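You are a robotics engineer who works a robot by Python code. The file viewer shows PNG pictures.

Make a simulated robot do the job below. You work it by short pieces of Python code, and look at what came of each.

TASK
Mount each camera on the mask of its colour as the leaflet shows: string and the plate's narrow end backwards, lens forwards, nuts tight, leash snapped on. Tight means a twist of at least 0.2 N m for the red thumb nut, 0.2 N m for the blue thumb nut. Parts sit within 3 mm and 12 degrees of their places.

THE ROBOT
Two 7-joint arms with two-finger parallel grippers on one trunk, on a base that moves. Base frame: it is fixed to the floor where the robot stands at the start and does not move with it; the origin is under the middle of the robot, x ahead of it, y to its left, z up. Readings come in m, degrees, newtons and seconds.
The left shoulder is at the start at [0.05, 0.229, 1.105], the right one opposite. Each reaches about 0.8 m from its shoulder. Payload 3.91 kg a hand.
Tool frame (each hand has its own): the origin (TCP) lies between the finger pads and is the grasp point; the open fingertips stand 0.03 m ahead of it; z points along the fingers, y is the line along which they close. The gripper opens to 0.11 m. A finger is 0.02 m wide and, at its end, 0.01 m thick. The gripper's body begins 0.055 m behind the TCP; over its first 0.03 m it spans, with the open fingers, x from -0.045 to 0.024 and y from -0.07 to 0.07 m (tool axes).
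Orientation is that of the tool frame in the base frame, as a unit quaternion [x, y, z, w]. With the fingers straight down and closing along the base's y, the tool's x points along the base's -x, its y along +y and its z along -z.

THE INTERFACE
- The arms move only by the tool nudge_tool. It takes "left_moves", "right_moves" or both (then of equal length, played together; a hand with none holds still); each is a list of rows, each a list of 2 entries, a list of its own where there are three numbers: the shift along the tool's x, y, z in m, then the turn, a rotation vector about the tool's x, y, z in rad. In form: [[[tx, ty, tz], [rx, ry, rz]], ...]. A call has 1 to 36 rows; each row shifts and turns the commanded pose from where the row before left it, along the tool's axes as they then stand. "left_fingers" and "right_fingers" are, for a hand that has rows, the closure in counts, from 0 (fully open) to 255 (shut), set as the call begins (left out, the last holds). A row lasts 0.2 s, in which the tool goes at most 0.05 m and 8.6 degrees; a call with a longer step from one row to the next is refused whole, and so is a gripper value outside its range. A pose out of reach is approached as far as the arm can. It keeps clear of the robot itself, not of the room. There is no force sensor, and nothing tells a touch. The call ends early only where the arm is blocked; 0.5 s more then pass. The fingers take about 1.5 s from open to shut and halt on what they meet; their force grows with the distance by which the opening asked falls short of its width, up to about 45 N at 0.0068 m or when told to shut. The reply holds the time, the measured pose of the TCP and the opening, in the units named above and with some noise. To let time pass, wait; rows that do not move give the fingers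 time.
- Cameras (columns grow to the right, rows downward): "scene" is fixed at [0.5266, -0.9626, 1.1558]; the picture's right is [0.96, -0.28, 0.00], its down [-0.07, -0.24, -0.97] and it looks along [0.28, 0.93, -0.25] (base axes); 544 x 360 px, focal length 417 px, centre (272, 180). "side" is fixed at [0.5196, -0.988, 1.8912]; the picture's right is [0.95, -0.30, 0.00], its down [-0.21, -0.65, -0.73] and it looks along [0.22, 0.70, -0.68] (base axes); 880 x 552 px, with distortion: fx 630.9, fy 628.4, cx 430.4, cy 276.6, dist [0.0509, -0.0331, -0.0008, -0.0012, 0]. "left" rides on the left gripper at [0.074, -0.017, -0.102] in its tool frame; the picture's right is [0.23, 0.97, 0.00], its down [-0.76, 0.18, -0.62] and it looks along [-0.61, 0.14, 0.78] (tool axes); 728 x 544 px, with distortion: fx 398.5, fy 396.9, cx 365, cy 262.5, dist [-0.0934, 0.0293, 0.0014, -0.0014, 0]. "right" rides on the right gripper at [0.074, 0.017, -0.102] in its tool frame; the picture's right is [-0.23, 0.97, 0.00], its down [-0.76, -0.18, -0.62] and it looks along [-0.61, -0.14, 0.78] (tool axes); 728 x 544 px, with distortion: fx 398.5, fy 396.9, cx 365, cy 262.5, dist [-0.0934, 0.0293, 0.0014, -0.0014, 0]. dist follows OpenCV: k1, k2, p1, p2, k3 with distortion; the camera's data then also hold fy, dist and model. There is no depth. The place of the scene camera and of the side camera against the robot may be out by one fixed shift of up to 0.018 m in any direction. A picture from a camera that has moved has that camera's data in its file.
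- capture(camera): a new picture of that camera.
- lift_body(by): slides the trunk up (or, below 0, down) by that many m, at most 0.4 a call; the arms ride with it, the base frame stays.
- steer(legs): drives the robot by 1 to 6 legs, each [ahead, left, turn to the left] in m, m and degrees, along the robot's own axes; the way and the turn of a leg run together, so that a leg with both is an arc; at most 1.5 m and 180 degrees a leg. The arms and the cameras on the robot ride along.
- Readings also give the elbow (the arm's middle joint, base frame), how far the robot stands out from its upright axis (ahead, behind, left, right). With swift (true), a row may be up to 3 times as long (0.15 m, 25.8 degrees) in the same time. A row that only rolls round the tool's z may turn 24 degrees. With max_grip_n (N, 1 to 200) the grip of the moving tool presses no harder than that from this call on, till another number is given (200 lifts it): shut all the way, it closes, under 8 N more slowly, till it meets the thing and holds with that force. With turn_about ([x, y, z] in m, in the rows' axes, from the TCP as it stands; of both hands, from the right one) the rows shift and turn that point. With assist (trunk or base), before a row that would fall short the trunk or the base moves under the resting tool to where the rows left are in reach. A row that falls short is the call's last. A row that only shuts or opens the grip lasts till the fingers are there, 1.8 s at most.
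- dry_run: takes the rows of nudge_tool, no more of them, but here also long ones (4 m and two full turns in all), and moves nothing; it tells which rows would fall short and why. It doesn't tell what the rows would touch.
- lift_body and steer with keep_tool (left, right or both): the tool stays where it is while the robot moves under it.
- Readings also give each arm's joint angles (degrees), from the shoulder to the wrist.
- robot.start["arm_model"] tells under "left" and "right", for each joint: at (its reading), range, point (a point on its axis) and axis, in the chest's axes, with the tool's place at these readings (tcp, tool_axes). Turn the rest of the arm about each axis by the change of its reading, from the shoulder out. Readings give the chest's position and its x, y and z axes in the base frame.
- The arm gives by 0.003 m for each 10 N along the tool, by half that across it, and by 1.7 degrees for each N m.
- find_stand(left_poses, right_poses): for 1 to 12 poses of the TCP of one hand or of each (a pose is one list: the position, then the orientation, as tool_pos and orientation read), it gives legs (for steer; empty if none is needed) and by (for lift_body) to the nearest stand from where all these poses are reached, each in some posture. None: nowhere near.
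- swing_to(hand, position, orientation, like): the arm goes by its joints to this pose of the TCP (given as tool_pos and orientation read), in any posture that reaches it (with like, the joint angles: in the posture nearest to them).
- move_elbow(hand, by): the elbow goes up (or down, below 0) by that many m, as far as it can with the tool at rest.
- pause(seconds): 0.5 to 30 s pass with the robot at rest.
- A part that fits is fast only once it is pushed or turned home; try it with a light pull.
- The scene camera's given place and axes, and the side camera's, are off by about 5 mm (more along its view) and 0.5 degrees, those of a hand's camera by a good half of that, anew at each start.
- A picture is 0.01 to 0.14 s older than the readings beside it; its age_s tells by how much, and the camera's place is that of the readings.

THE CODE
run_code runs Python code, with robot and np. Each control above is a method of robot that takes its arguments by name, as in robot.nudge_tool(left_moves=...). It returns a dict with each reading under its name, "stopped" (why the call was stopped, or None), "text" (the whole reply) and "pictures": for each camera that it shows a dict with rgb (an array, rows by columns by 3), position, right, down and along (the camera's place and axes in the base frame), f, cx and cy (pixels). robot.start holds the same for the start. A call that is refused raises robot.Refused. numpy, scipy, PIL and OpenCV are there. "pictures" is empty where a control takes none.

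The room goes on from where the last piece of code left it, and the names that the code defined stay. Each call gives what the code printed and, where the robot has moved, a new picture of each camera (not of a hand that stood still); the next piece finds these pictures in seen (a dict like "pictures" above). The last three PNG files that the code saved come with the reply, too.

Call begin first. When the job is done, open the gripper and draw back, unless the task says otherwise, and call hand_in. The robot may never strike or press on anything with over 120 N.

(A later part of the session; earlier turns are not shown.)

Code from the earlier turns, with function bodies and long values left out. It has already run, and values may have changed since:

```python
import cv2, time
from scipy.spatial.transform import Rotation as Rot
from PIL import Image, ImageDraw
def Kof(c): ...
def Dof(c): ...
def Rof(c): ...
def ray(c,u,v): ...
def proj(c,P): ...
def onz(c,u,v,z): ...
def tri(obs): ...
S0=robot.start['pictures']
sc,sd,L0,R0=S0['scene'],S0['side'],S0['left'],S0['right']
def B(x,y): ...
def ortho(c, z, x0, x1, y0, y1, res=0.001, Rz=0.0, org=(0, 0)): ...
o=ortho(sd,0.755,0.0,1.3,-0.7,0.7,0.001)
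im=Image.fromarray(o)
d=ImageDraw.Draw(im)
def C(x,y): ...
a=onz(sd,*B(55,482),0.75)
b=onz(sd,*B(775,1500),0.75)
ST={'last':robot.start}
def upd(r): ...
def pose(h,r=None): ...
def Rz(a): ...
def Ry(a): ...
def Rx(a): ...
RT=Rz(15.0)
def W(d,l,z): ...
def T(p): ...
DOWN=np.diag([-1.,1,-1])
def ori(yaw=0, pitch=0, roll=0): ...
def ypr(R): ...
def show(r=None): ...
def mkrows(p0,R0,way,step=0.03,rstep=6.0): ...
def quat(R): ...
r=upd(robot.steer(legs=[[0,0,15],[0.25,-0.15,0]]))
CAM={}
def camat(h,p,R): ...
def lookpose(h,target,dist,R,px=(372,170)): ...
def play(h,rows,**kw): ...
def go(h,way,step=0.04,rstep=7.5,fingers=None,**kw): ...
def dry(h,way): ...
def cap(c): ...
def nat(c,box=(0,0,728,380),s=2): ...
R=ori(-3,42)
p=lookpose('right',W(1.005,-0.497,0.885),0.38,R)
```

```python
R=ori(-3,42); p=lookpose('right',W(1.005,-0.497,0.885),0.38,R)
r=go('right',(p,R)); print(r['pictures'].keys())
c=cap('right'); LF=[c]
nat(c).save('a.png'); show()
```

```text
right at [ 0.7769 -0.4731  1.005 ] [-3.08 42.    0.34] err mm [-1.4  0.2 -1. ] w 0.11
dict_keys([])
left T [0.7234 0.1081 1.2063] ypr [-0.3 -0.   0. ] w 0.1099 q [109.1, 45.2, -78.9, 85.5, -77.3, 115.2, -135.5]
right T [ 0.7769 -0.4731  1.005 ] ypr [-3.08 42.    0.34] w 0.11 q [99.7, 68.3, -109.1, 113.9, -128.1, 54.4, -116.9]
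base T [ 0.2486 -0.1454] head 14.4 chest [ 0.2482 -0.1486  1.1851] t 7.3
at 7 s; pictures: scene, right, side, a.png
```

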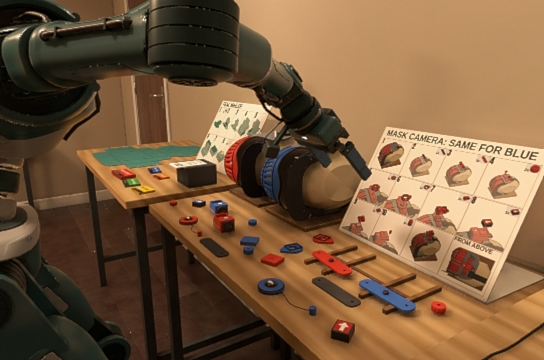

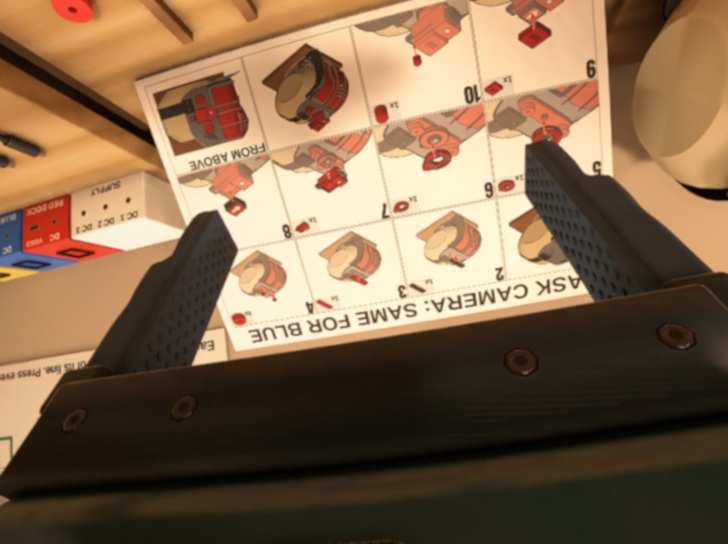

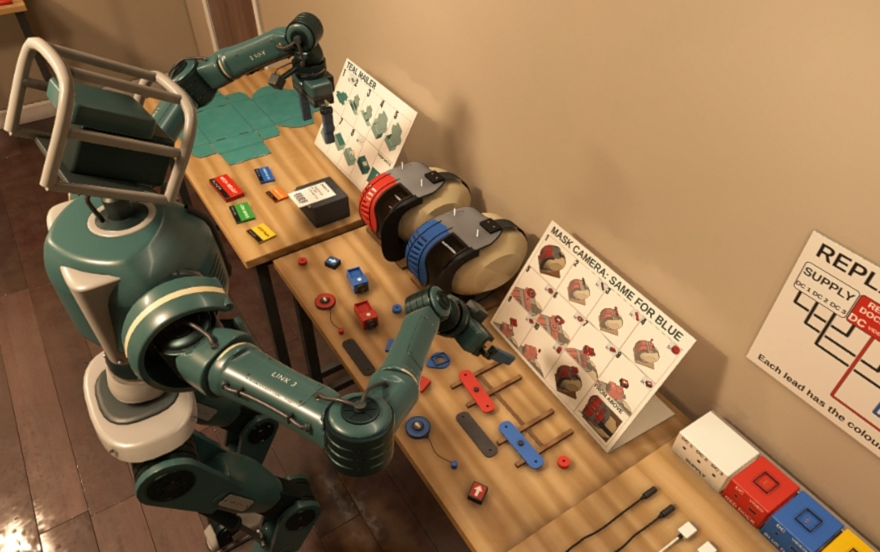

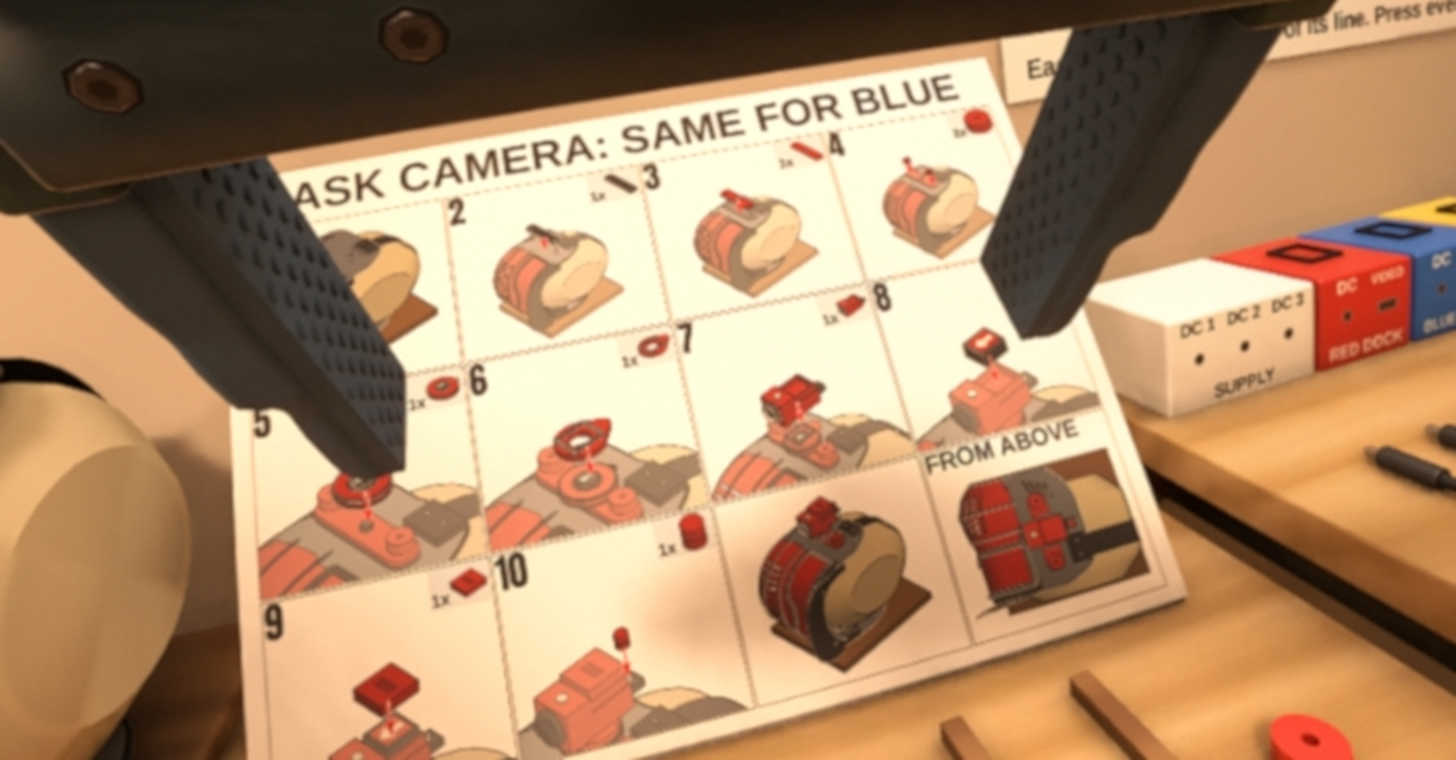

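```python
c=LF[0]
BR,e1=tri([(sd,480+640/5,210+1215/5),(sc,330+938/6,120+1105/6),(c,135,80)]); 
TR,e2=tri([(sd,480+1083/5,210+652/5),(c,235.5,351)])
print(T(BR),e1,T(TR),e2)
BL=np.array([0.9833,-0.0319,0.7531]); TL=np.array([1.1247,0.0003,1.014])
ex=(BR-BL+TR-TL); ex[2]=0; ex/=np.linalg.norm(ex); ey=(TL-BL+TR-BR); ey-=ex*(ey@ex); ey/=np.linalg.norm(ey); en=np.cross(ex,ey)
LC=(BL+BR+TL+TR)/4; print(T(LC),T(ex),T(ey),T(en))
def leaf(c,x0,x1,y0,y1,res=0.00025):
    X,Y=np.meshgrid(np.arange(x0,x1,res),np.arange(y1,y0,-res))
    P=LC+X[...,None]*ex+Y[...,None]*ey
    uv=proj(c,P.reshape(-1,3)).reshape(X.shape+(2,)).astype(np.float32)
    return cv2.remap(c['rgb'],uv[...,0],uv[...,1],cv2.INTER_CUBIC)
R=ori(-3,44)
LP={}
for name,(x,y) in dict(a=(-0.085,-0.03),b=(0.1,-0.03),c=(0.1,-0.105),d=(-0.085,-0.105),e=(0.1,0.07)).items():
    p=lookpose('right',LC+x*ex+y*ey,0.2,R,(372,130)); tip=p+0.03*R[:,2]
    print(name,T(p),'tip clear',(tip-LC)@en, 'cam',T(p+R@CAM['right']['t'])); LP[name]=p
print(dry('right',[(LP[k],R) for k in 'adcbe']))
```

```text
[ 0.9289 -0.7009  0.7574] [3.1, 1.8, 9.2] [ 1.0689 -0.7032  1.0243] [4.2, 6.7]
[ 1.0064 -0.495   0.8872] [-0.0364 -0.9993  0.    ] [ 0.4748 -0.0173  0.8799] [-0.8793  0.0321  0.4751]
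a [ 0.9381 -0.413   0.9269] tip clear 0.05297938205095796 cam [ 0.8172 -0.3883  0.9492]
b [ 0.9314 -0.5979  0.9269] tip clear 0.05297938205095801 cam [ 0.8104 -0.5732  0.9492]
c [ 0.8958 -0.5966  0.8609] tip clear 0.05297938205095794 cam [ 0.7748 -0.5719  0.8832]
d [ 0.9025 -0.4117  0.8609] tip clear 0.05297938205095799 cam [ 0.7816 -0.387   0.8832]
e [ 0.9789 -0.5996  1.0149] tip clear 0.052979382050958125 cam [ 0.8579 -0.5749  1.0372]
right hand would fall short: row 7 (row 7: joint 7 at its end (1 is at the shoulder); short by 0.033 m and 0.0 degrees; another posture of the arm reaches the last pose; with assist the robot looks for a place from which the rows are in reach)
at 7 s; pictures: scene, side
```

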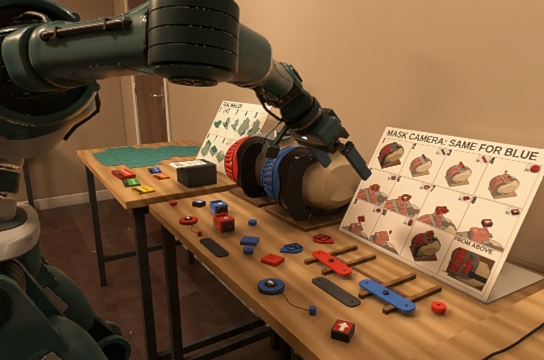

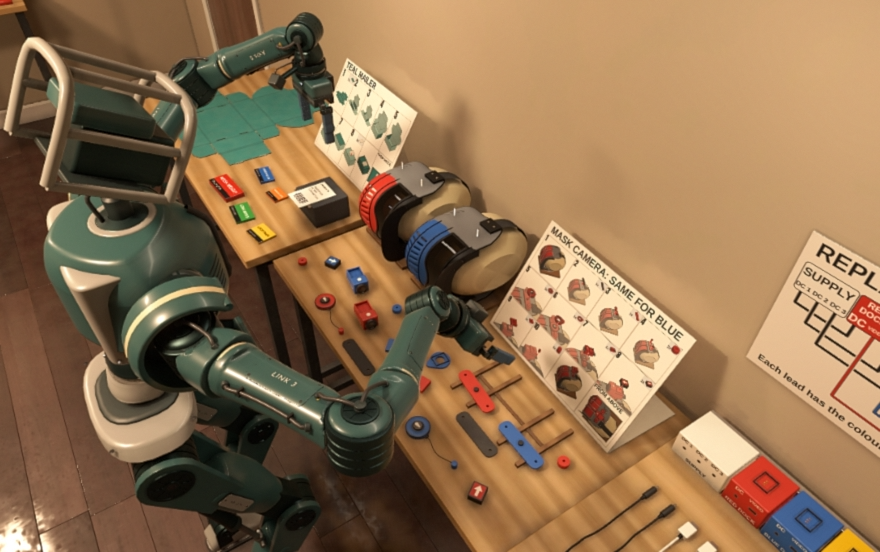

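```python
AM=robot.start['arm_model']
def fk(h,q,full=False):
    m=AM[h]; Rr=np.eye(3); t=np.zeros(3); pts=[]; axs=[]
    for i in range(7):
        a=np.array(m['axis'][i]); a=a/np.linalg.norm(a); p=np.array(m['point'][i])
        pts.append(Rr@p+t); axs.append(Rr@a)
        Ri=Rot.from_rotvec(a*np.radians(q[i]-m['at'][i])).as_matrix()
        t=t+Rr@(p-Ri@p); Rr=Rr@Ri
    P=Rr@np.array(m['tcp'])+t; U,_,Vt=np.linalg.svd(np.array(m['tool_axes']).T); Rt=Rr@U@Vt
    return (P,Rt,np.array(pts),np.array(axs)) if full else (P,Rt)
def chest(r=None):
    r=r or ST['last']; U,_,Vt=np.linalg.svd(np.array(r['chest axes']).T); return np.array(r['chest position']),U@Vt
for h in ('left','right'):
    cp,cR=chest(); P,Rt=fk(h,ST['last'][h+'_joint angles']); p,R_=pose(h); print(h,cp+cR@P-p,np.degrees(Rot.from_matrix((cR@Rt).T@R_).as_rotvec()))
R=ori(-3,44)
go('right',(LP['a'],R)); ca=cap('right')
go('right',(LP['d'],R)); cd=cap('right'); show()
Image.fromarray(leaf(ca,-0.21,0.03,-0.07,0.04,0.0002)).save('a.png')
Image.fromarray(leaf(cd,-0.21,0.03,-0.15,-0.05,0.0002)).save('b.png')
```

```text
left [0.0004 0.0005 0.0003] [-0.0865 -0.0167 -0.0506]
right [-0.0001  0.0005 -0.0011] [-0.1098 -0.0194  0.0852]
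right at [ 0.9389 -0.4126  0.9283] [-3.23 43.9  -0.04] err mm [0.8 0.5 1.4] w 0.11
right at [ 0.9016 -0.4113  0.8619] [-2.74 44.29 -0.28] err mm [-1.   0.5  1. ] w 0.11
left T [0.7235 0.108  1.2064] ypr [-0.3 -0.   0. ] w 0.1099 q [108.7, 45.6, -79.1, 86.1, -77.5, 114.7, -135.3]
right T [ 0.9016 -0.4113  0.8619] ypr [-2.74 44.29 -0.28] w 0.11 q [79.1, 37.4, -109.3, 73.9, -140.7, 37.3, -105.7]
base T [ 0.2487 -0.1455] head 14.4 chest [ 0.2486 -0.1477  1.191 ] t 9.6
at 10 s; pictures: scene, right, side, a.png, b.png
```

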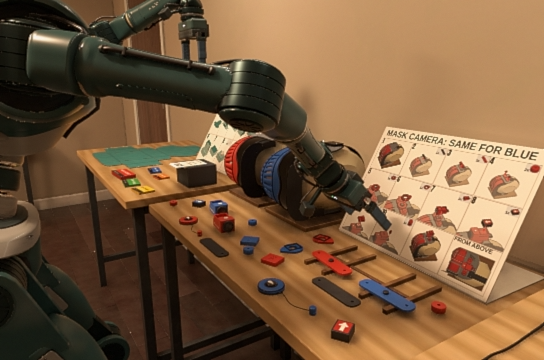

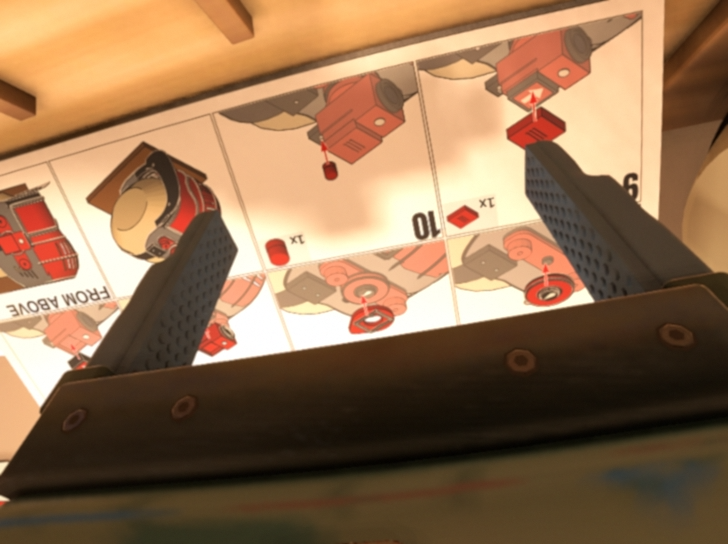

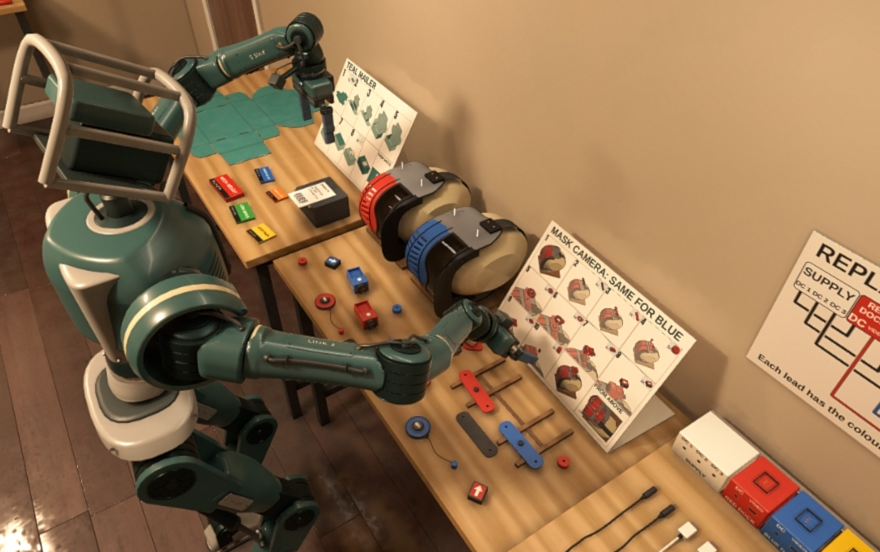

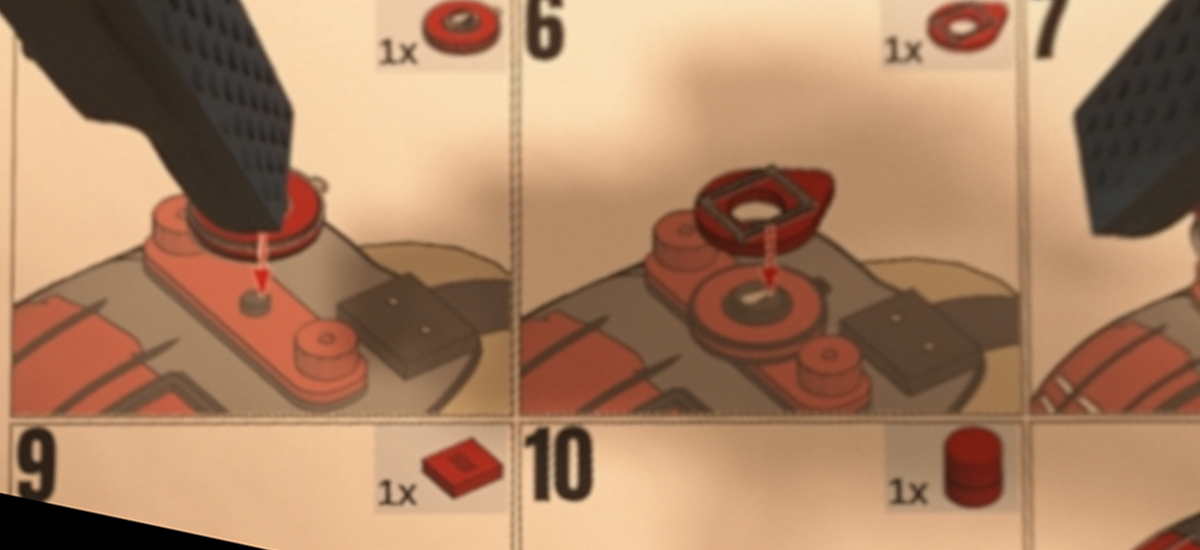

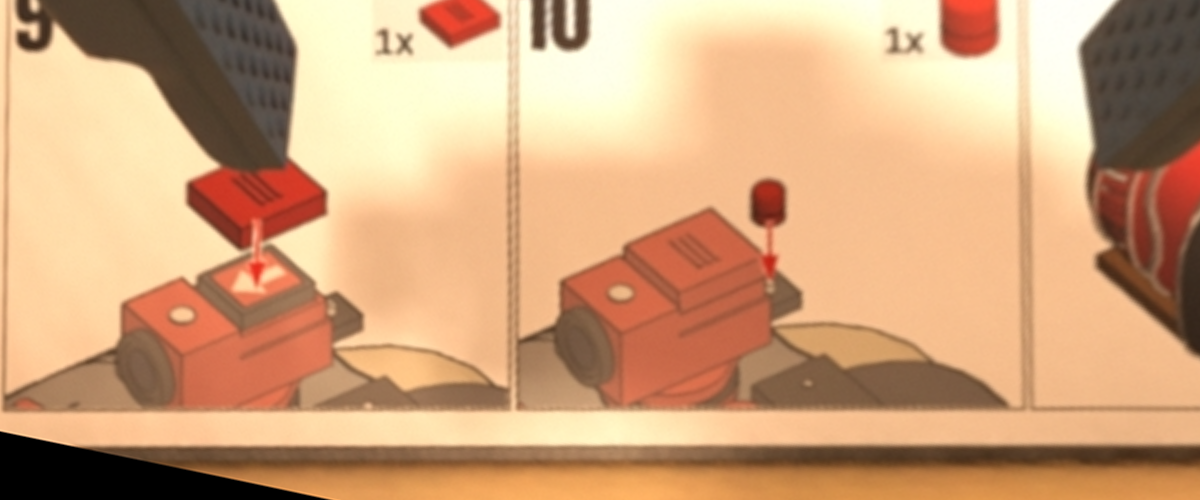

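```python
R=ori(-20,44)@Rz(15)
ps={}
for name,(x,y) in dict(b=(0.1,-0.025),c=(0.135,-0.095),e=(0.12,0.06)).items():
    p=lookpose('right',LC+x*ex+y*ey,0.225,R,(365,150)); 
    print(name,T(p),'tip clear',[(p+0.03*R[:,2]+s*0.065*R[:,1]-LC)@en for s in(-1,1)]); ps[name]=p
t=dry('right',[(ps[k],R) for k in 'cbe']); print(t)
if 'every row' in t:
    go('right',(ps['c'],R)); cc=cap('right')
    go('right',(ps['b'],R)); cb=cap('right')
    go('right',(ps['e'],R)); ce=cap('right'); show()
    Image.fromarray(leaf(cb,-0.01,0.21,-0.065,0.04,0.0002)).save('a.png')
    Image.fromarray(leaf(cc,0.0,0.21,-0.15,-0.05,0.0002)).save('b.png')
    Image.fromarray(leaf(ce,-0.01,0.21,0.02,0.125,0.0002)).save('c.png')
```

```text
b [ 0.9149 -0.5625  0.934 ] tip clear [np.float64(0.09446515201812146), np.float64(0.051325286004250605)]
c [ 0.8804 -0.5962  0.8724] tip clear [np.float64(0.09446515201812139), np.float64(0.051325286004250535)]
e [ 0.9545 -0.5839  1.0088] tip clear [np.float64(0.09446515201812135), np.float64(0.051325286004250494)]
every row is in reach
right at [ 0.88   -0.5983  0.8716] [-40.49  41.86  14.02] err mm [-0.3 -2.  -0.8] w 0.11
right at [ 0.9168 -0.5605  0.9363] [-40.35  42.41  13.99] err mm [1.9 2.  2.3] w 0.11
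right at [ 0.9519 -0.5847  1.007 ] [-40.3   41.9   13.83] err mm [-2.6 -0.8 -1.8] w 0.11
left T [0.7235 0.108  1.2063] ypr [-0.3 -0.   0. ] w 0.1099 q [108.8, 45.5, -79.1, 86.0, -77.5, 114.8, -135.3]
right T [ 0.9519 -0.5847  1.007 ] ypr [-40.3   41.9   13.83] w 0.11 q [90.2, 43.3, -100.7, 55.3, -113.5, 46.1, -119.9]
base T [ 0.2487 -0.1455] head 14.4 chest [ 0.2469 -0.1493  1.19  ] t 13.3
at 13 s; pictures: scene, right, side, a.png, b.png, c.png
```

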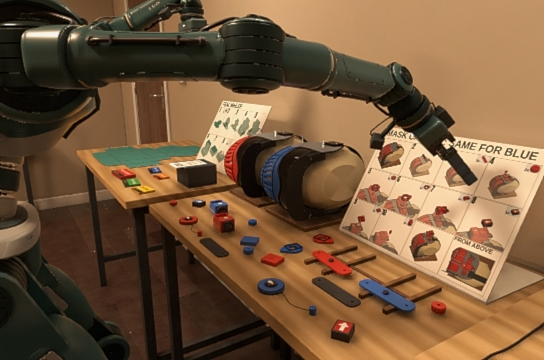

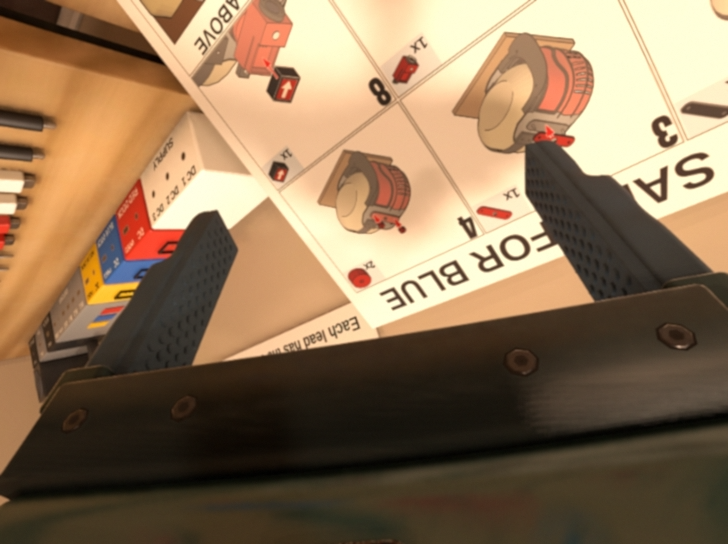

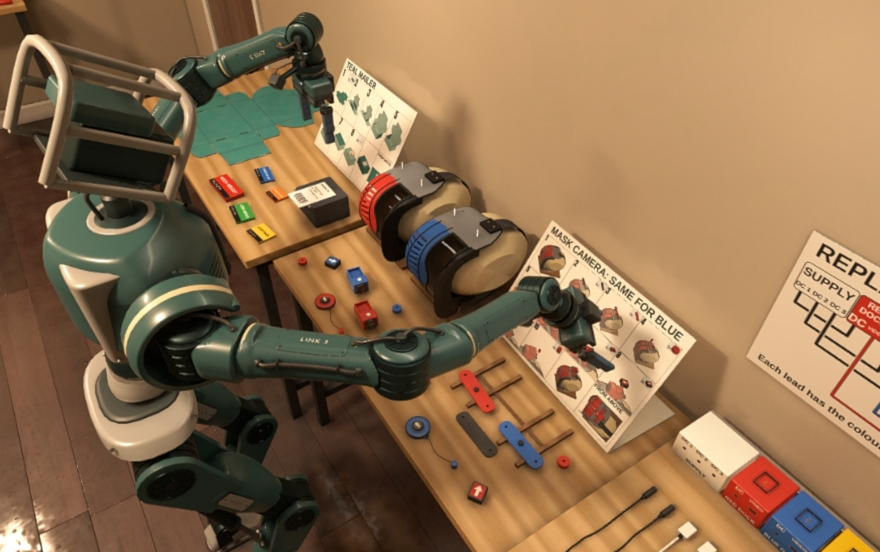

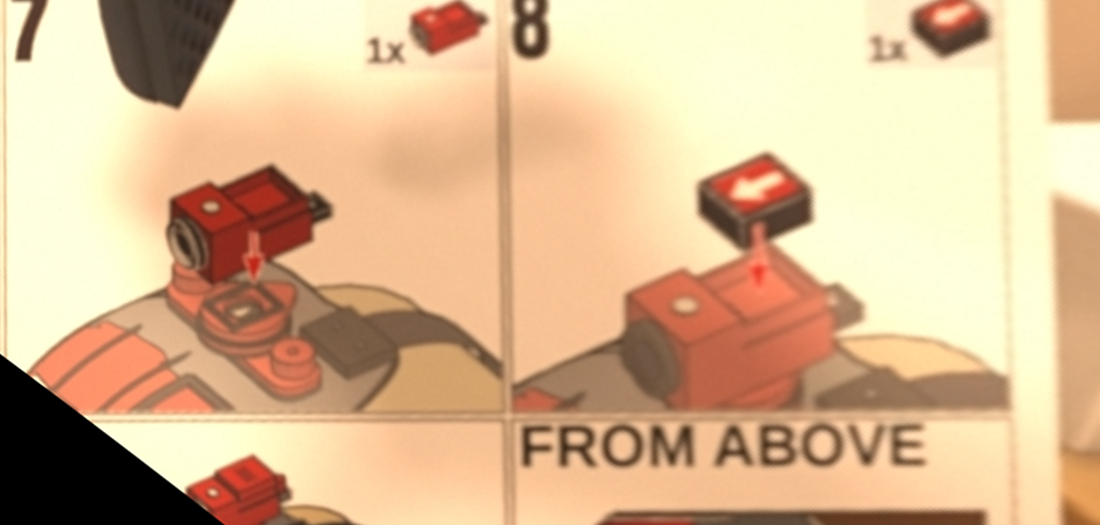

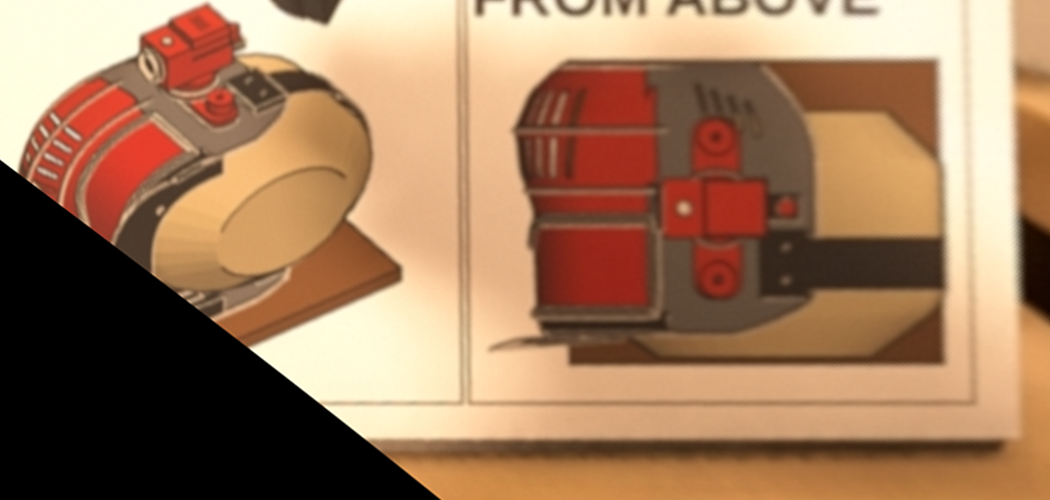

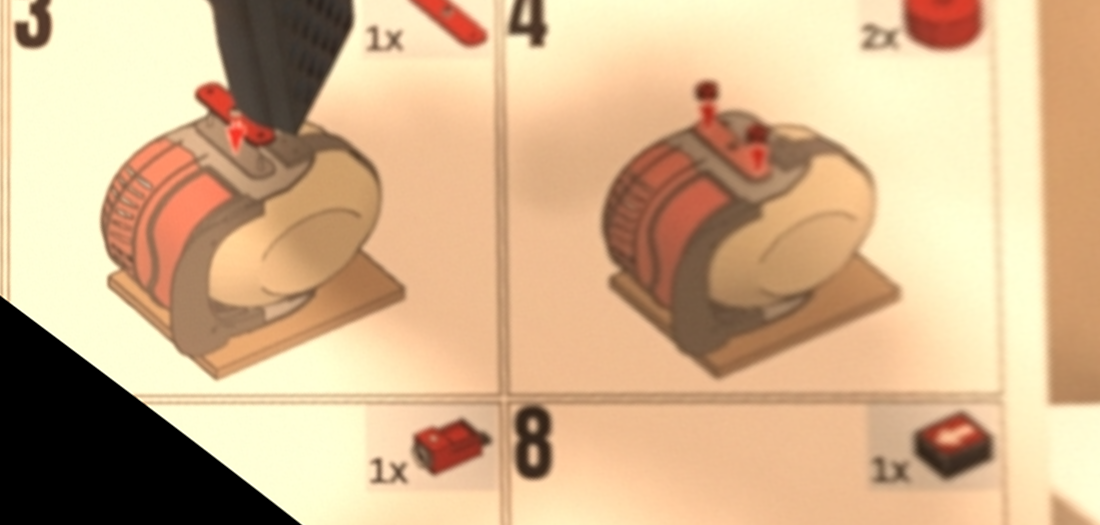

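```python
def onl(c,u,v,l):
    d=T(ray(c,u,v)); o=T(c['position']); return o+d*(l-o[1])/d[1]
def ond(c,u,v,dd):
    d=T(ray(c,u,v)); o=T(c['position']); return o+d*(dd-o[0])/d[0]
for nm,(u,v),l in [('hip',(160,482),-0.33),('knee',(297,522),-0.31),('knee front',(318,512),-0.28),('thigh top',(200,452),-0.27),('thigh mid',(250,475),-0.27),('pelvis front',(197,410),-0.2),('chest front',(228,265),-0.17)]:
    print(nm,onl(sd,u,v,l))
go('right',[(W(0.80,-0.50,1.03),ori(-50,20)),(W(0.72,-0.42,1.0),ori(-90,0))]); show()
c=cap('right'); V=[c]; nat(c).save('a.png')
```

```text
hip [ 0.1546 -0.33    0.8326]
knee [ 0.3639 -0.31    0.405 ]
knee front [ 0.4248 -0.28    0.3385]
thigh top [ 0.233 -0.27   0.78 ]
thigh mid [ 0.3041 -0.27    0.6232]
pelvis front [ 0.2585 -0.2     0.8177]
chest front [ 0.4007 -0.17    1.121 ]
right at [ 0.7208 -0.4224  0.9977] [-89.89  -0.14   0.18] err mm [ 0.8 -2.4 -2.3] w 0.11
left T [0.7236 0.108  1.2063] ypr [-0.3 -0.   0. ] w 0.1099 q [108.2, 45.9, -79.2, 86.7, -77.7, 114.2, -135.2]
right T [ 0.7208 -0.4224  0.9977] ypr [-89.89  -0.14   0.18] w 0.11 q [92.5, 53.9, -94.7, 98.9, -89.0, 86.9, -45.6]
base T [ 0.2487 -0.1455] head 14.4 chest [ 0.2474 -0.1483  1.1955] t 16.1
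at 16 s; pictures: scene, right, side, a.png
```

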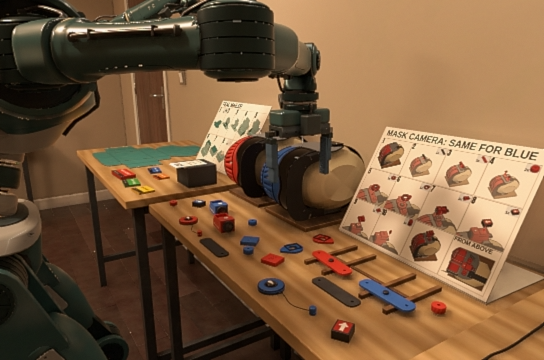

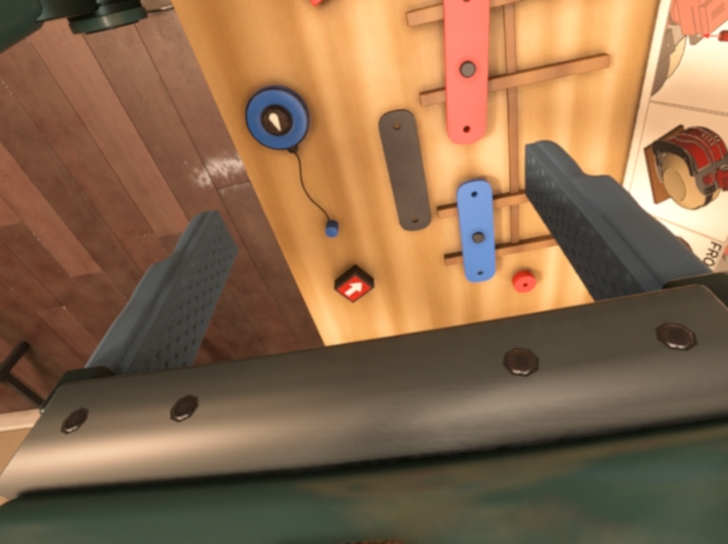

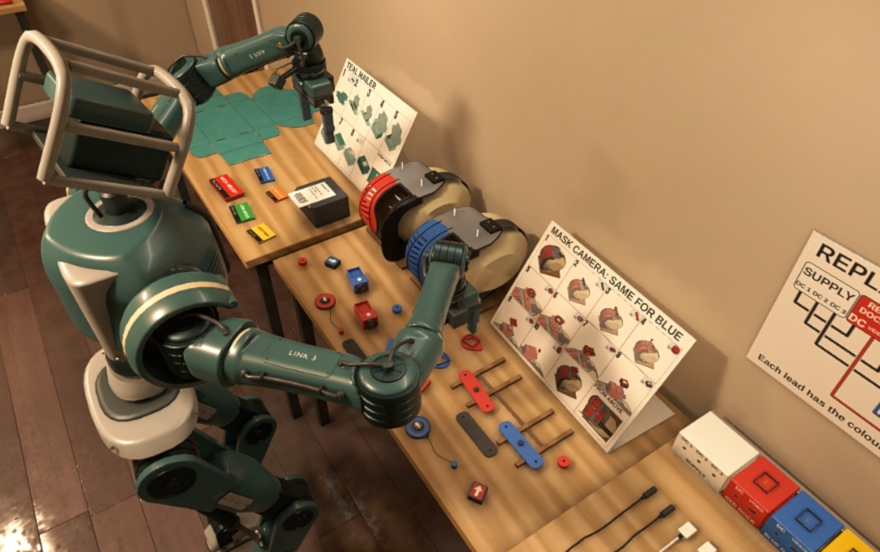

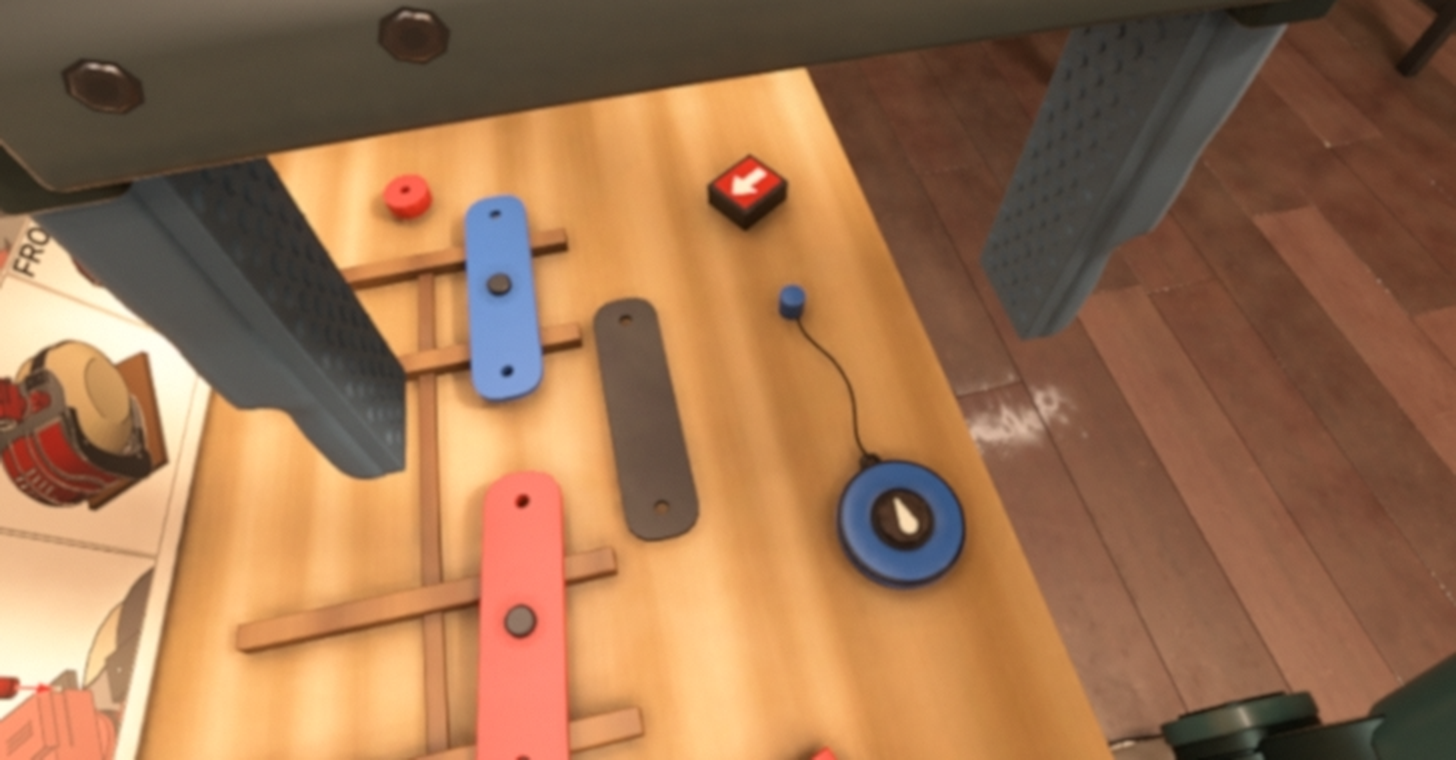

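```python
def go(h,way,step=0.04,rstep=7.5,fingers=None,check=True,quiet=False,**kw):
    if isinstance(way,tuple): way=[way]
    if check:
        t=dry(h,way)
        if 'every row' not in t: print('NOT MOVED:',t); raise RuntimeError('unreachable')
    p,R=pose(h); rows=mkrows(p,R,way,step,rstep)
    if fingers is not None: kw[h+'_fingers']=int(fingers)
    r=play(h,rows,**kw); p,R=pose(h)
    if not quiet: print(h,'at',T(p),ypr(R).round(2),'err mm',(1000*T(p-way[-1][0])).round(1),'w',r[h+'_width'],'q',r[h+'_joint angles'])
    if r.get('stopped'): raise RuntimeError('stopped')
    return r
upd(robot.steer(legs=[[0.10,0,0.5]])); show()
tg=W(0.76,-0.52,0.76)
CALR=[]
for yaw,tx,ty,dist in [(-90,0,0,0.25),(-40,0,0,0.25),(-90,0,-20,0.24),(-140,0,0,0.25),(-180,0,0,0.25),(-225,0,0,0.25),(-180,0,15,0.25),(-135,15,10,0.25),(-90,-15,10,0.3)]:
    R=ori(yaw)@Rx(tx)@Ry(ty); p=lookpose('right',tg,dist,R,(375,170))
    try: go('right',(p,R))
    except RuntimeError as e:
        if 'stopped' in str(e): raise
        continue
    robot.pause(seconds=0.5); CALR.append(cap('right'))
def sheet(cs,box=(0,0,728,380),s=0.65,n=3):
    ims=[Image.fromarray(c['rgb']).crop(box) for c in cs]; w,h=int(ims[0].width*s),int(ims[0].height*s)
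    o=Image.new('RGB',(w*n,h*((len(ims)+n-1)//n)))
    for i,im in enumerate(ims): o.paste(im.resize((w,h),Image.LANCZOS),((i%n)*w,(i//n)*h))
    return o
sheet(CALR).save('a.png')
```

```text
left T [0.8176 0.114  1.2081] ypr [ 0.4 -0.   0. ] w 0.1099 q [108.2, 45.9, -79.2, 86.7, -77.7, 114.2, -135.2]
right T [ 0.8226 -0.4182  0.9971] ypr [-89.31  -0.14   0.18] w 0.11 q [92.5, 54.0, -94.7, 98.9, -89.1, 86.9, -45.6]
base T [ 0.345  -0.1522] head 15.0 chest [ 0.3459 -0.1494  1.1958] t 17.5
right at [ 0.7571 -0.4852  0.8874] [-89.89  -0.14   0.18] err mm [-2.5  1.1  2.6] w 0.11 q [80.1, 68.5, -99.1, 107.5, -99.3, 73.5, -49.3]
right at [ 0.7364 -0.4995  0.8828] [-39.82  -0.09  -0.14] err mm [ 2.4 -0.9 -2. ] w 0.11 q [81.5, 72.6, -102.2, 110.7, -99.8, 72.1, -100.1]
right at [ 0.7587 -0.4543  0.8591] [-90.59  20.14   0.16] err mm [-0.3 -1.6  0.3] w 0.11 q [80.1, 53.5, -105.1, 107.9, -113.9, 87.4, -29.6]
right at [ 0.7859 -0.4962  0.885 ] [-139.97   -0.31   -0.1 ] err mm [0.3 1.9 0.2] w 0.11 q [77.1, 65.7, -93.3, 100.3, -98.1, 76.0, -4.1]
right at [ 0.7933 -0.5186  0.8854] [-179.83    0.34   -0.05] err mm [-0.4  1.1  0.6] w 0.11 q [78.9, 66.2, -95.5, 96.4, -96.2, 75.3, 31.2]
right at [ 0.7856 -0.545   0.883 ] [134.98  -0.14   0.08] err mm [ 1.6 -1.4 -1.8] w 0.11 q [76.5, 69.8, -92.9, 96.2, -96.6, 75.2, 72.6]
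right at [ 0.7591 -0.5192  0.8903] [-179.88  -15.24    0.4 ] err mm [-1.1  0.5  1. ] w 0.11 q [73.6, 79.3, -93.3, 115.1, -112.0, 62.4, 41.6]
right at [ 0.7931 -0.5355  0.8854] [-137.36   -9.85  -15.67] err mm [ 1.7 -0.3  0.9] w 0.11 q [75.3, 68.8, -91.9, 84.9, -74.9, 73.0, -32.5]
right at [ 0.7155 -0.4957  0.9305] [-87.65  -9.18  15.16] err mm [-1.9 -0.2 -1.2] w 0.11 q [75.2, 89.0, -90.0, 124.9, -100.3, 60.4, -53.7]
at 39 s; pictures: scene, right, left, side, a.png
```

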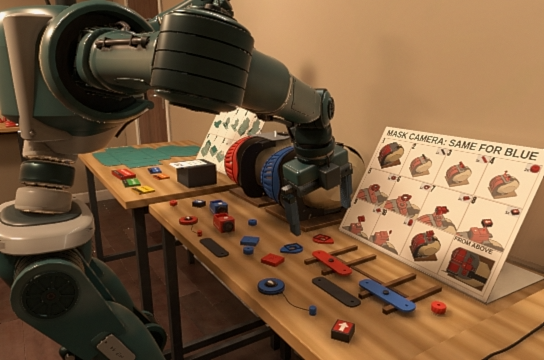

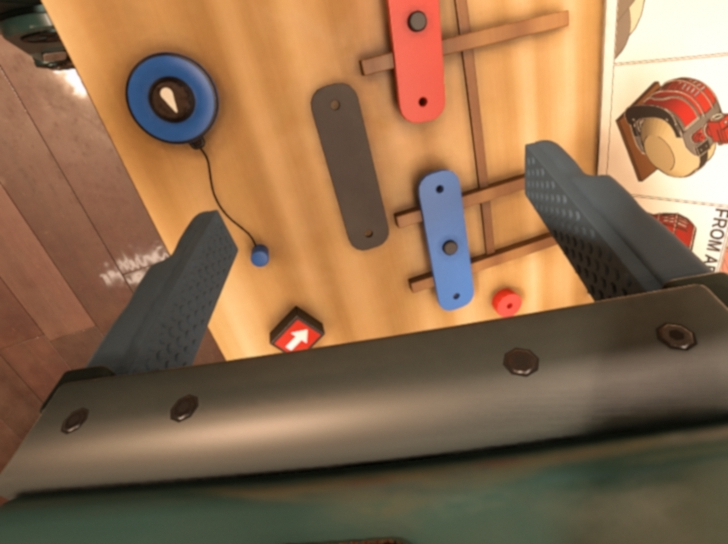

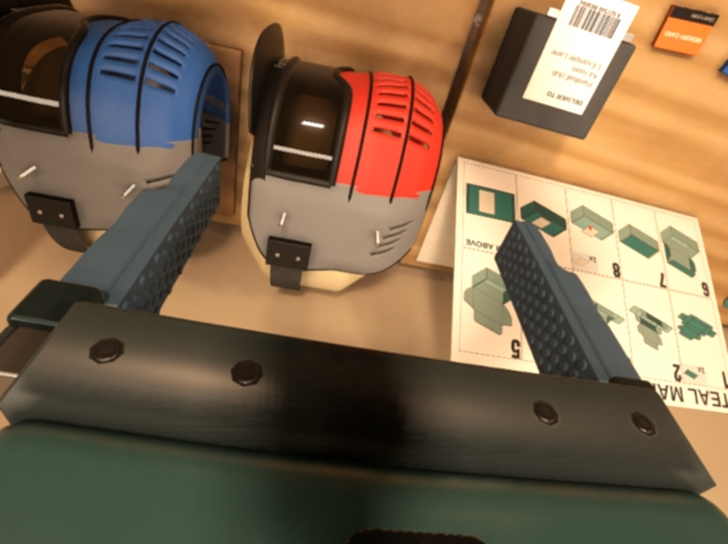

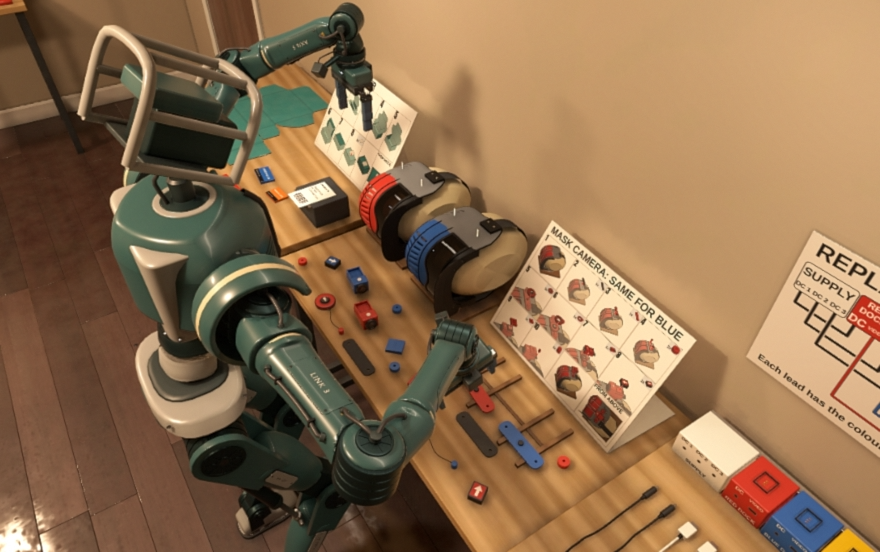

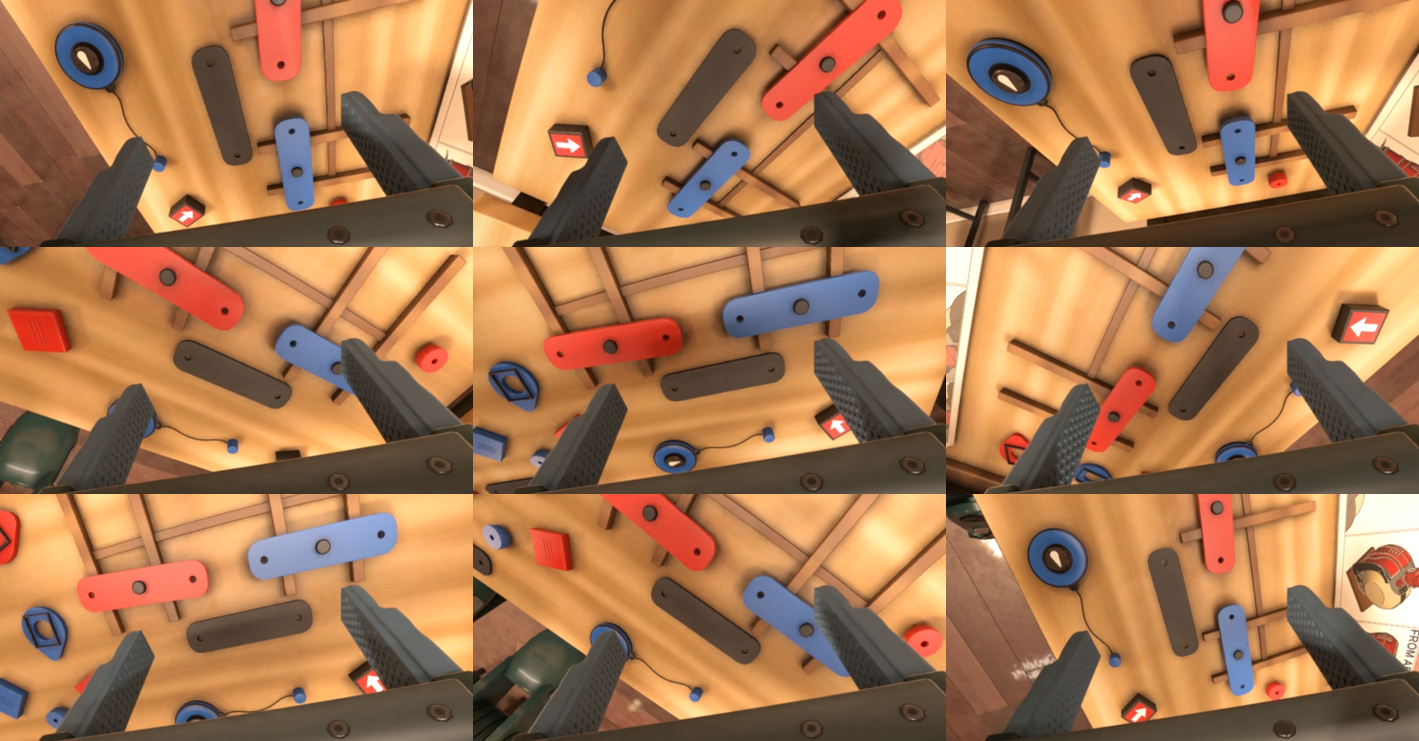

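```python
from scipy.optimize import least_squares
def patch(c,P,half=0.008,res=0.0002,Rp=None):
    Rp=RT if Rp is None else Rp
    g=np.arange(-half,half+res/2,res); A,Bb=np.meshgrid(-g,-g,indexing='ij')
    Q=np.array(P)+A[...,None]*Rp[:,0]+Bb[...,None]*Rp[:,1]
    uv=proj(c,Q.reshape(-1,3)).reshape(A.shape+(2,)).astype(np.float32)
    return cv2.remap(c['rgb'],uv[...,0],uv[...,1],cv2.INTER_CUBIC),Q
c=CALR[-1]
F0={'rb2':onz(c,423,101,0.768),'bb1':onz(c,440,189,0.768),'bb2':onz(c,456,296,0.768),'rpeg':onz(c,417,20,0.772),'bpeg':onz(c,450,247,0.772),'pd1':onz(c,335,104,0.752),'pd2':onz(c,369,234,0.752)}
F0['rb1']=F0['rb2']+(F0['rpeg']-F0['rb2'])*2; F0['rb1'][2]=0.768
o=Image.new('RGB',(9*121,8*121))
for i,(k,P) in enumerate(F0.items()):
    print(k,T(P))
    for j,c in enumerate(CALR):
        o.paste(Image.fromarray(patch(c,P,0.012)[0]),(j*121,i*121))
o.save('a.png')
```

```text
rb2 [ 0.7978 -0.4809  0.768 ]
bb1 [ 0.8   -0.547  0.768]
bb2 [ 0.8001 -0.6477  0.768 ]
rpeg [ 0.8015 -0.4306  0.772 ]
bpeg [ 0.7997 -0.5961  0.772 ]
pd1 [ 0.7399 -0.4696  0.752 ]
pd2 [ 0.7406 -0.573   0.752 ]
rb1 [ 0.8052 -0.3803  0.768 ]
at 39 s; pictures: a.png
```

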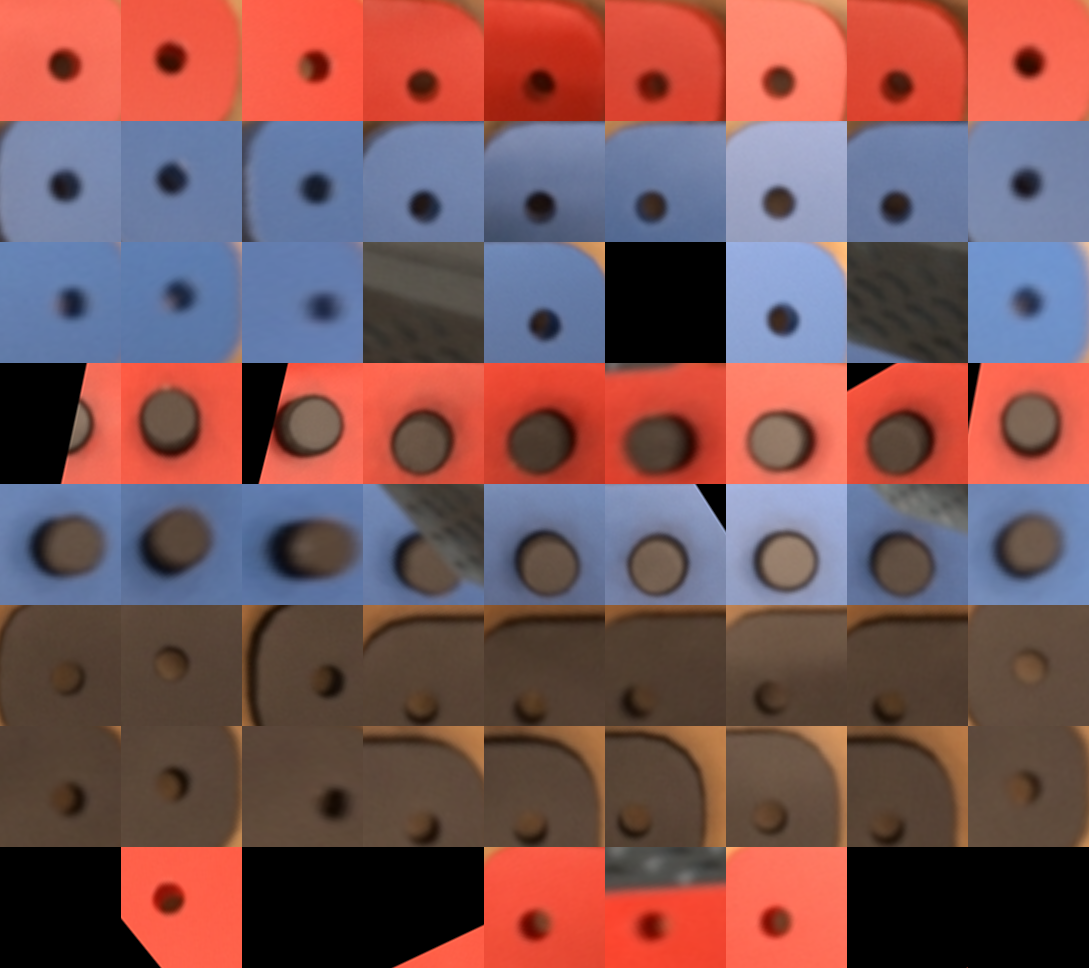

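```python
from scipy import ndimage as ndi
def findcirc(c,P,rad=0.0032,search=0.009,res=0.0001,Rp=None):
    half=search+rad+0.003
    im,Q=patch(c,P,half,res,Rp); f=np.log(im.astype(np.float32)+8)
    gx=np.stack([ndi.gaussian_filter(f[...,k],2.0,order=(0,1)) for k in range(3)],-1); gy=np.stack([ndi.gaussian_filter(f[...,k],2.0,order=(1,0)) for k in range(3)],-1)
    n=im.shape[0]; m=n//2; s=int(search/res); th=np.linspace(0,2*np.pi,48,endpoint=False); rr=rad/res
    def score(cx,cy,rr=rr):
        X=(np.asarray(cx,np.float32)[...,None]+rr*np.cos(th)).astype(np.float32); Y=(np.asarray(cy,np.float32)[...,None]+rr*np.sin(th)).astype(np.float32)
        sh=X.shape; X=X.reshape(-1,48); Y=Y.reshape(-1,48)
        g=cv2.remap(gx,X,Y,cv2.INTER_LINEAR)*np.cos(th)[:,None]+cv2.remap(gy,X,Y,cv2.INTER_LINEAR)*np.sin(th)[:,None]
        return np.sqrt(np.linalg.norm(g,axis=-1)).mean(-1).reshape(sh[:-1])
    g=np.arange(m-s,m+s+1,2.); X,Y=np.meshgrid(g,g); S=score(X,Y); i=np.unravel_index(S.argmax(),S.shape); x,y=X[i],Y[i]
    g=np.arange(-2,2.01,0.25); X,Y=np.meshgrid(x+g,y+g); S=score(X,Y); i=np.unravel_index(S.argmax(),S.shape); x,y=X[i],Y[i]
    Pw=Q[0,0]+(Q[0,1]-Q[0,0])*x+(Q[1,0]-Q[0,0])*y
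    v=im.copy(); cv2.circle(v,(int(x*8),int(y*8)),int(rr*8),(0,255,0),1,cv2.LINE_AA,3)
    return Pw,float(S.max()),v
def toolof(h,c):
    Rt=Rof(c)@CAM[h]['R'].T; return c['position']-Rt@CAM[h]['t'],Rt
skip={'bb2':[2,3,5,7],'rb1':[0,2,3,5,7,8],'pd2':[2]}
OBS=[]; o=Image.new('RGB',(9*120,6*120)); keys=['rb1','rb2','bb1','bb2','pd1','pd2']
for i,k in enumerate(keys):
    for j,c in enumerate(CALR):
        if j in skip.get(k,[]): continue
        P0=F0[k]+W(-0.003,0.002,0)
        Pw,s,v=findcirc(c,P0,search=0.0065); OBS.append((j,i,proj(c,Pw)[0])); o.paste(Image.fromarray(v).resize((120,120)),(j*120,i*120))
o.save('a.png')
def fixcam(h,c,x):
    p,R=toolof(h,c); M=R@CAM[h]['R']@Rot.from_rotvec(x[3:6]).as_matrix(); d=dict(c)
    d.update(position=p+R@(CAM[h]['t']+x[:3]),right=M[:,0],down=M[:,1],along=M[:,2]); return d
def res(x):
    cs=[fixcam('right',c,x) for c in CALR]; Ps=x[6:].reshape(-1,3)
    return np.concatenate([proj(cs[j],Ps[i])[0]-uv for j,i,uv in OBS]+[x[:3]/0.003*0.3,x[3:6]/0.006*0.3])
s=least_squares(res,np.r_[np.zeros(6),np.concatenate([F0[k] for k in keys])],loss='soft_l1',f_scale=0.5,x_scale=0.001)
print(s.x[:3]*1000,np.degrees(s.x[3:6]),'rms',np.sqrt(np.mean(s.fun[:-6]**2)))
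cov=np.linalg.inv(s.jac.T@s.jac)*0.4**2; print('sd',np.sqrt(np.diag(cov))[:3]*1000,np.degrees(np.sqrt(np.diag(cov))[3:6]))
Ps=s.x[6:].reshape(-1,3)
for k,P in zip(keys,Ps): print(k,T(P))
print([np.linalg.norm(Ps[i]-Ps[i+1]) for i in (0,2,4)])
for j in range(9): print(j,[tuple(s.fun[2*n:2*n+2].round(1)) for n,(jj,i,uv) in enumerate(OBS) if jj==j].__repr__().replace('np.float64',''))
```

```text
[-1.6498 -2.0778  0.9356] [ 0.4337  0.0943 -0.4347] rms 0.9812401285730156
sd [1.5715 0.7134 2.9132] [0.1557 0.2203 0.326 ]
rb1 [ 0.8021 -0.3802  0.7718]
rb2 [ 0.7938 -0.479   0.7723]
bb1 [ 0.7964 -0.5436  0.7718]
bb2 [ 0.7981 -0.6431  0.7711]
pd1 [ 0.7368 -0.4681  0.7611]
pd2 [ 0.7381 -0.567   0.7605]
[np.float64(0.09918440117368615), np.float64(0.09947568609453926), np.float64(0.09891281200540203)]
0 [((-1.3), (-1.1)), ((-1.1), (-0.7)), ((-0.3), (-0.3)), ((-0.4), (-1.2)), ((-0.4), (-0.3))]
1 [((0.1), (-0.1)), ((-0.7), (0.3)), ((-0.4), (0.0)), ((-0.1), (0.1)), ((-0.4), (0.5)), ((-0.0), (0.4))]
2 [((-0.1), (0.8)), ((0.2), (0.6)), ((-0.3), (0.9))]
3 [((1.1), (-1.6)), ((0.9), (-1.6)), ((1.5), (-1.7)), ((1.3), (-1.1))]
4 [((-0.1), (0.4)), ((-0.3), (0.8)), ((-0.6), (0.4)), ((-0.5), (-0.0)), ((-0.2), (0.9)), ((-0.3), (0.7))]
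5 [((-0.3), (2.4)), ((0.1), (1.5)), ((-0.2), (3.0)), ((0.5), (1.9))]
6 [((0.4), (-0.6)), ((0.6), (-0.1)), ((0.4), (0.1)), ((0.2), (-0.1)), ((0.3), (-0.5)), ((-0.1), (-0.4))]
7 [((2.6), (-0.7)), ((3.0), (-0.9)), ((2.2), (-0.4)), ((2.9), (-0.2))]
8 [((-0.3), (-0.3)), ((-0.2), (0.3)), ((0.4), (1.0)), ((-0.5), (-0.6)), ((-0.3), (0.2))]
at 39 s; pictures: a.png
```

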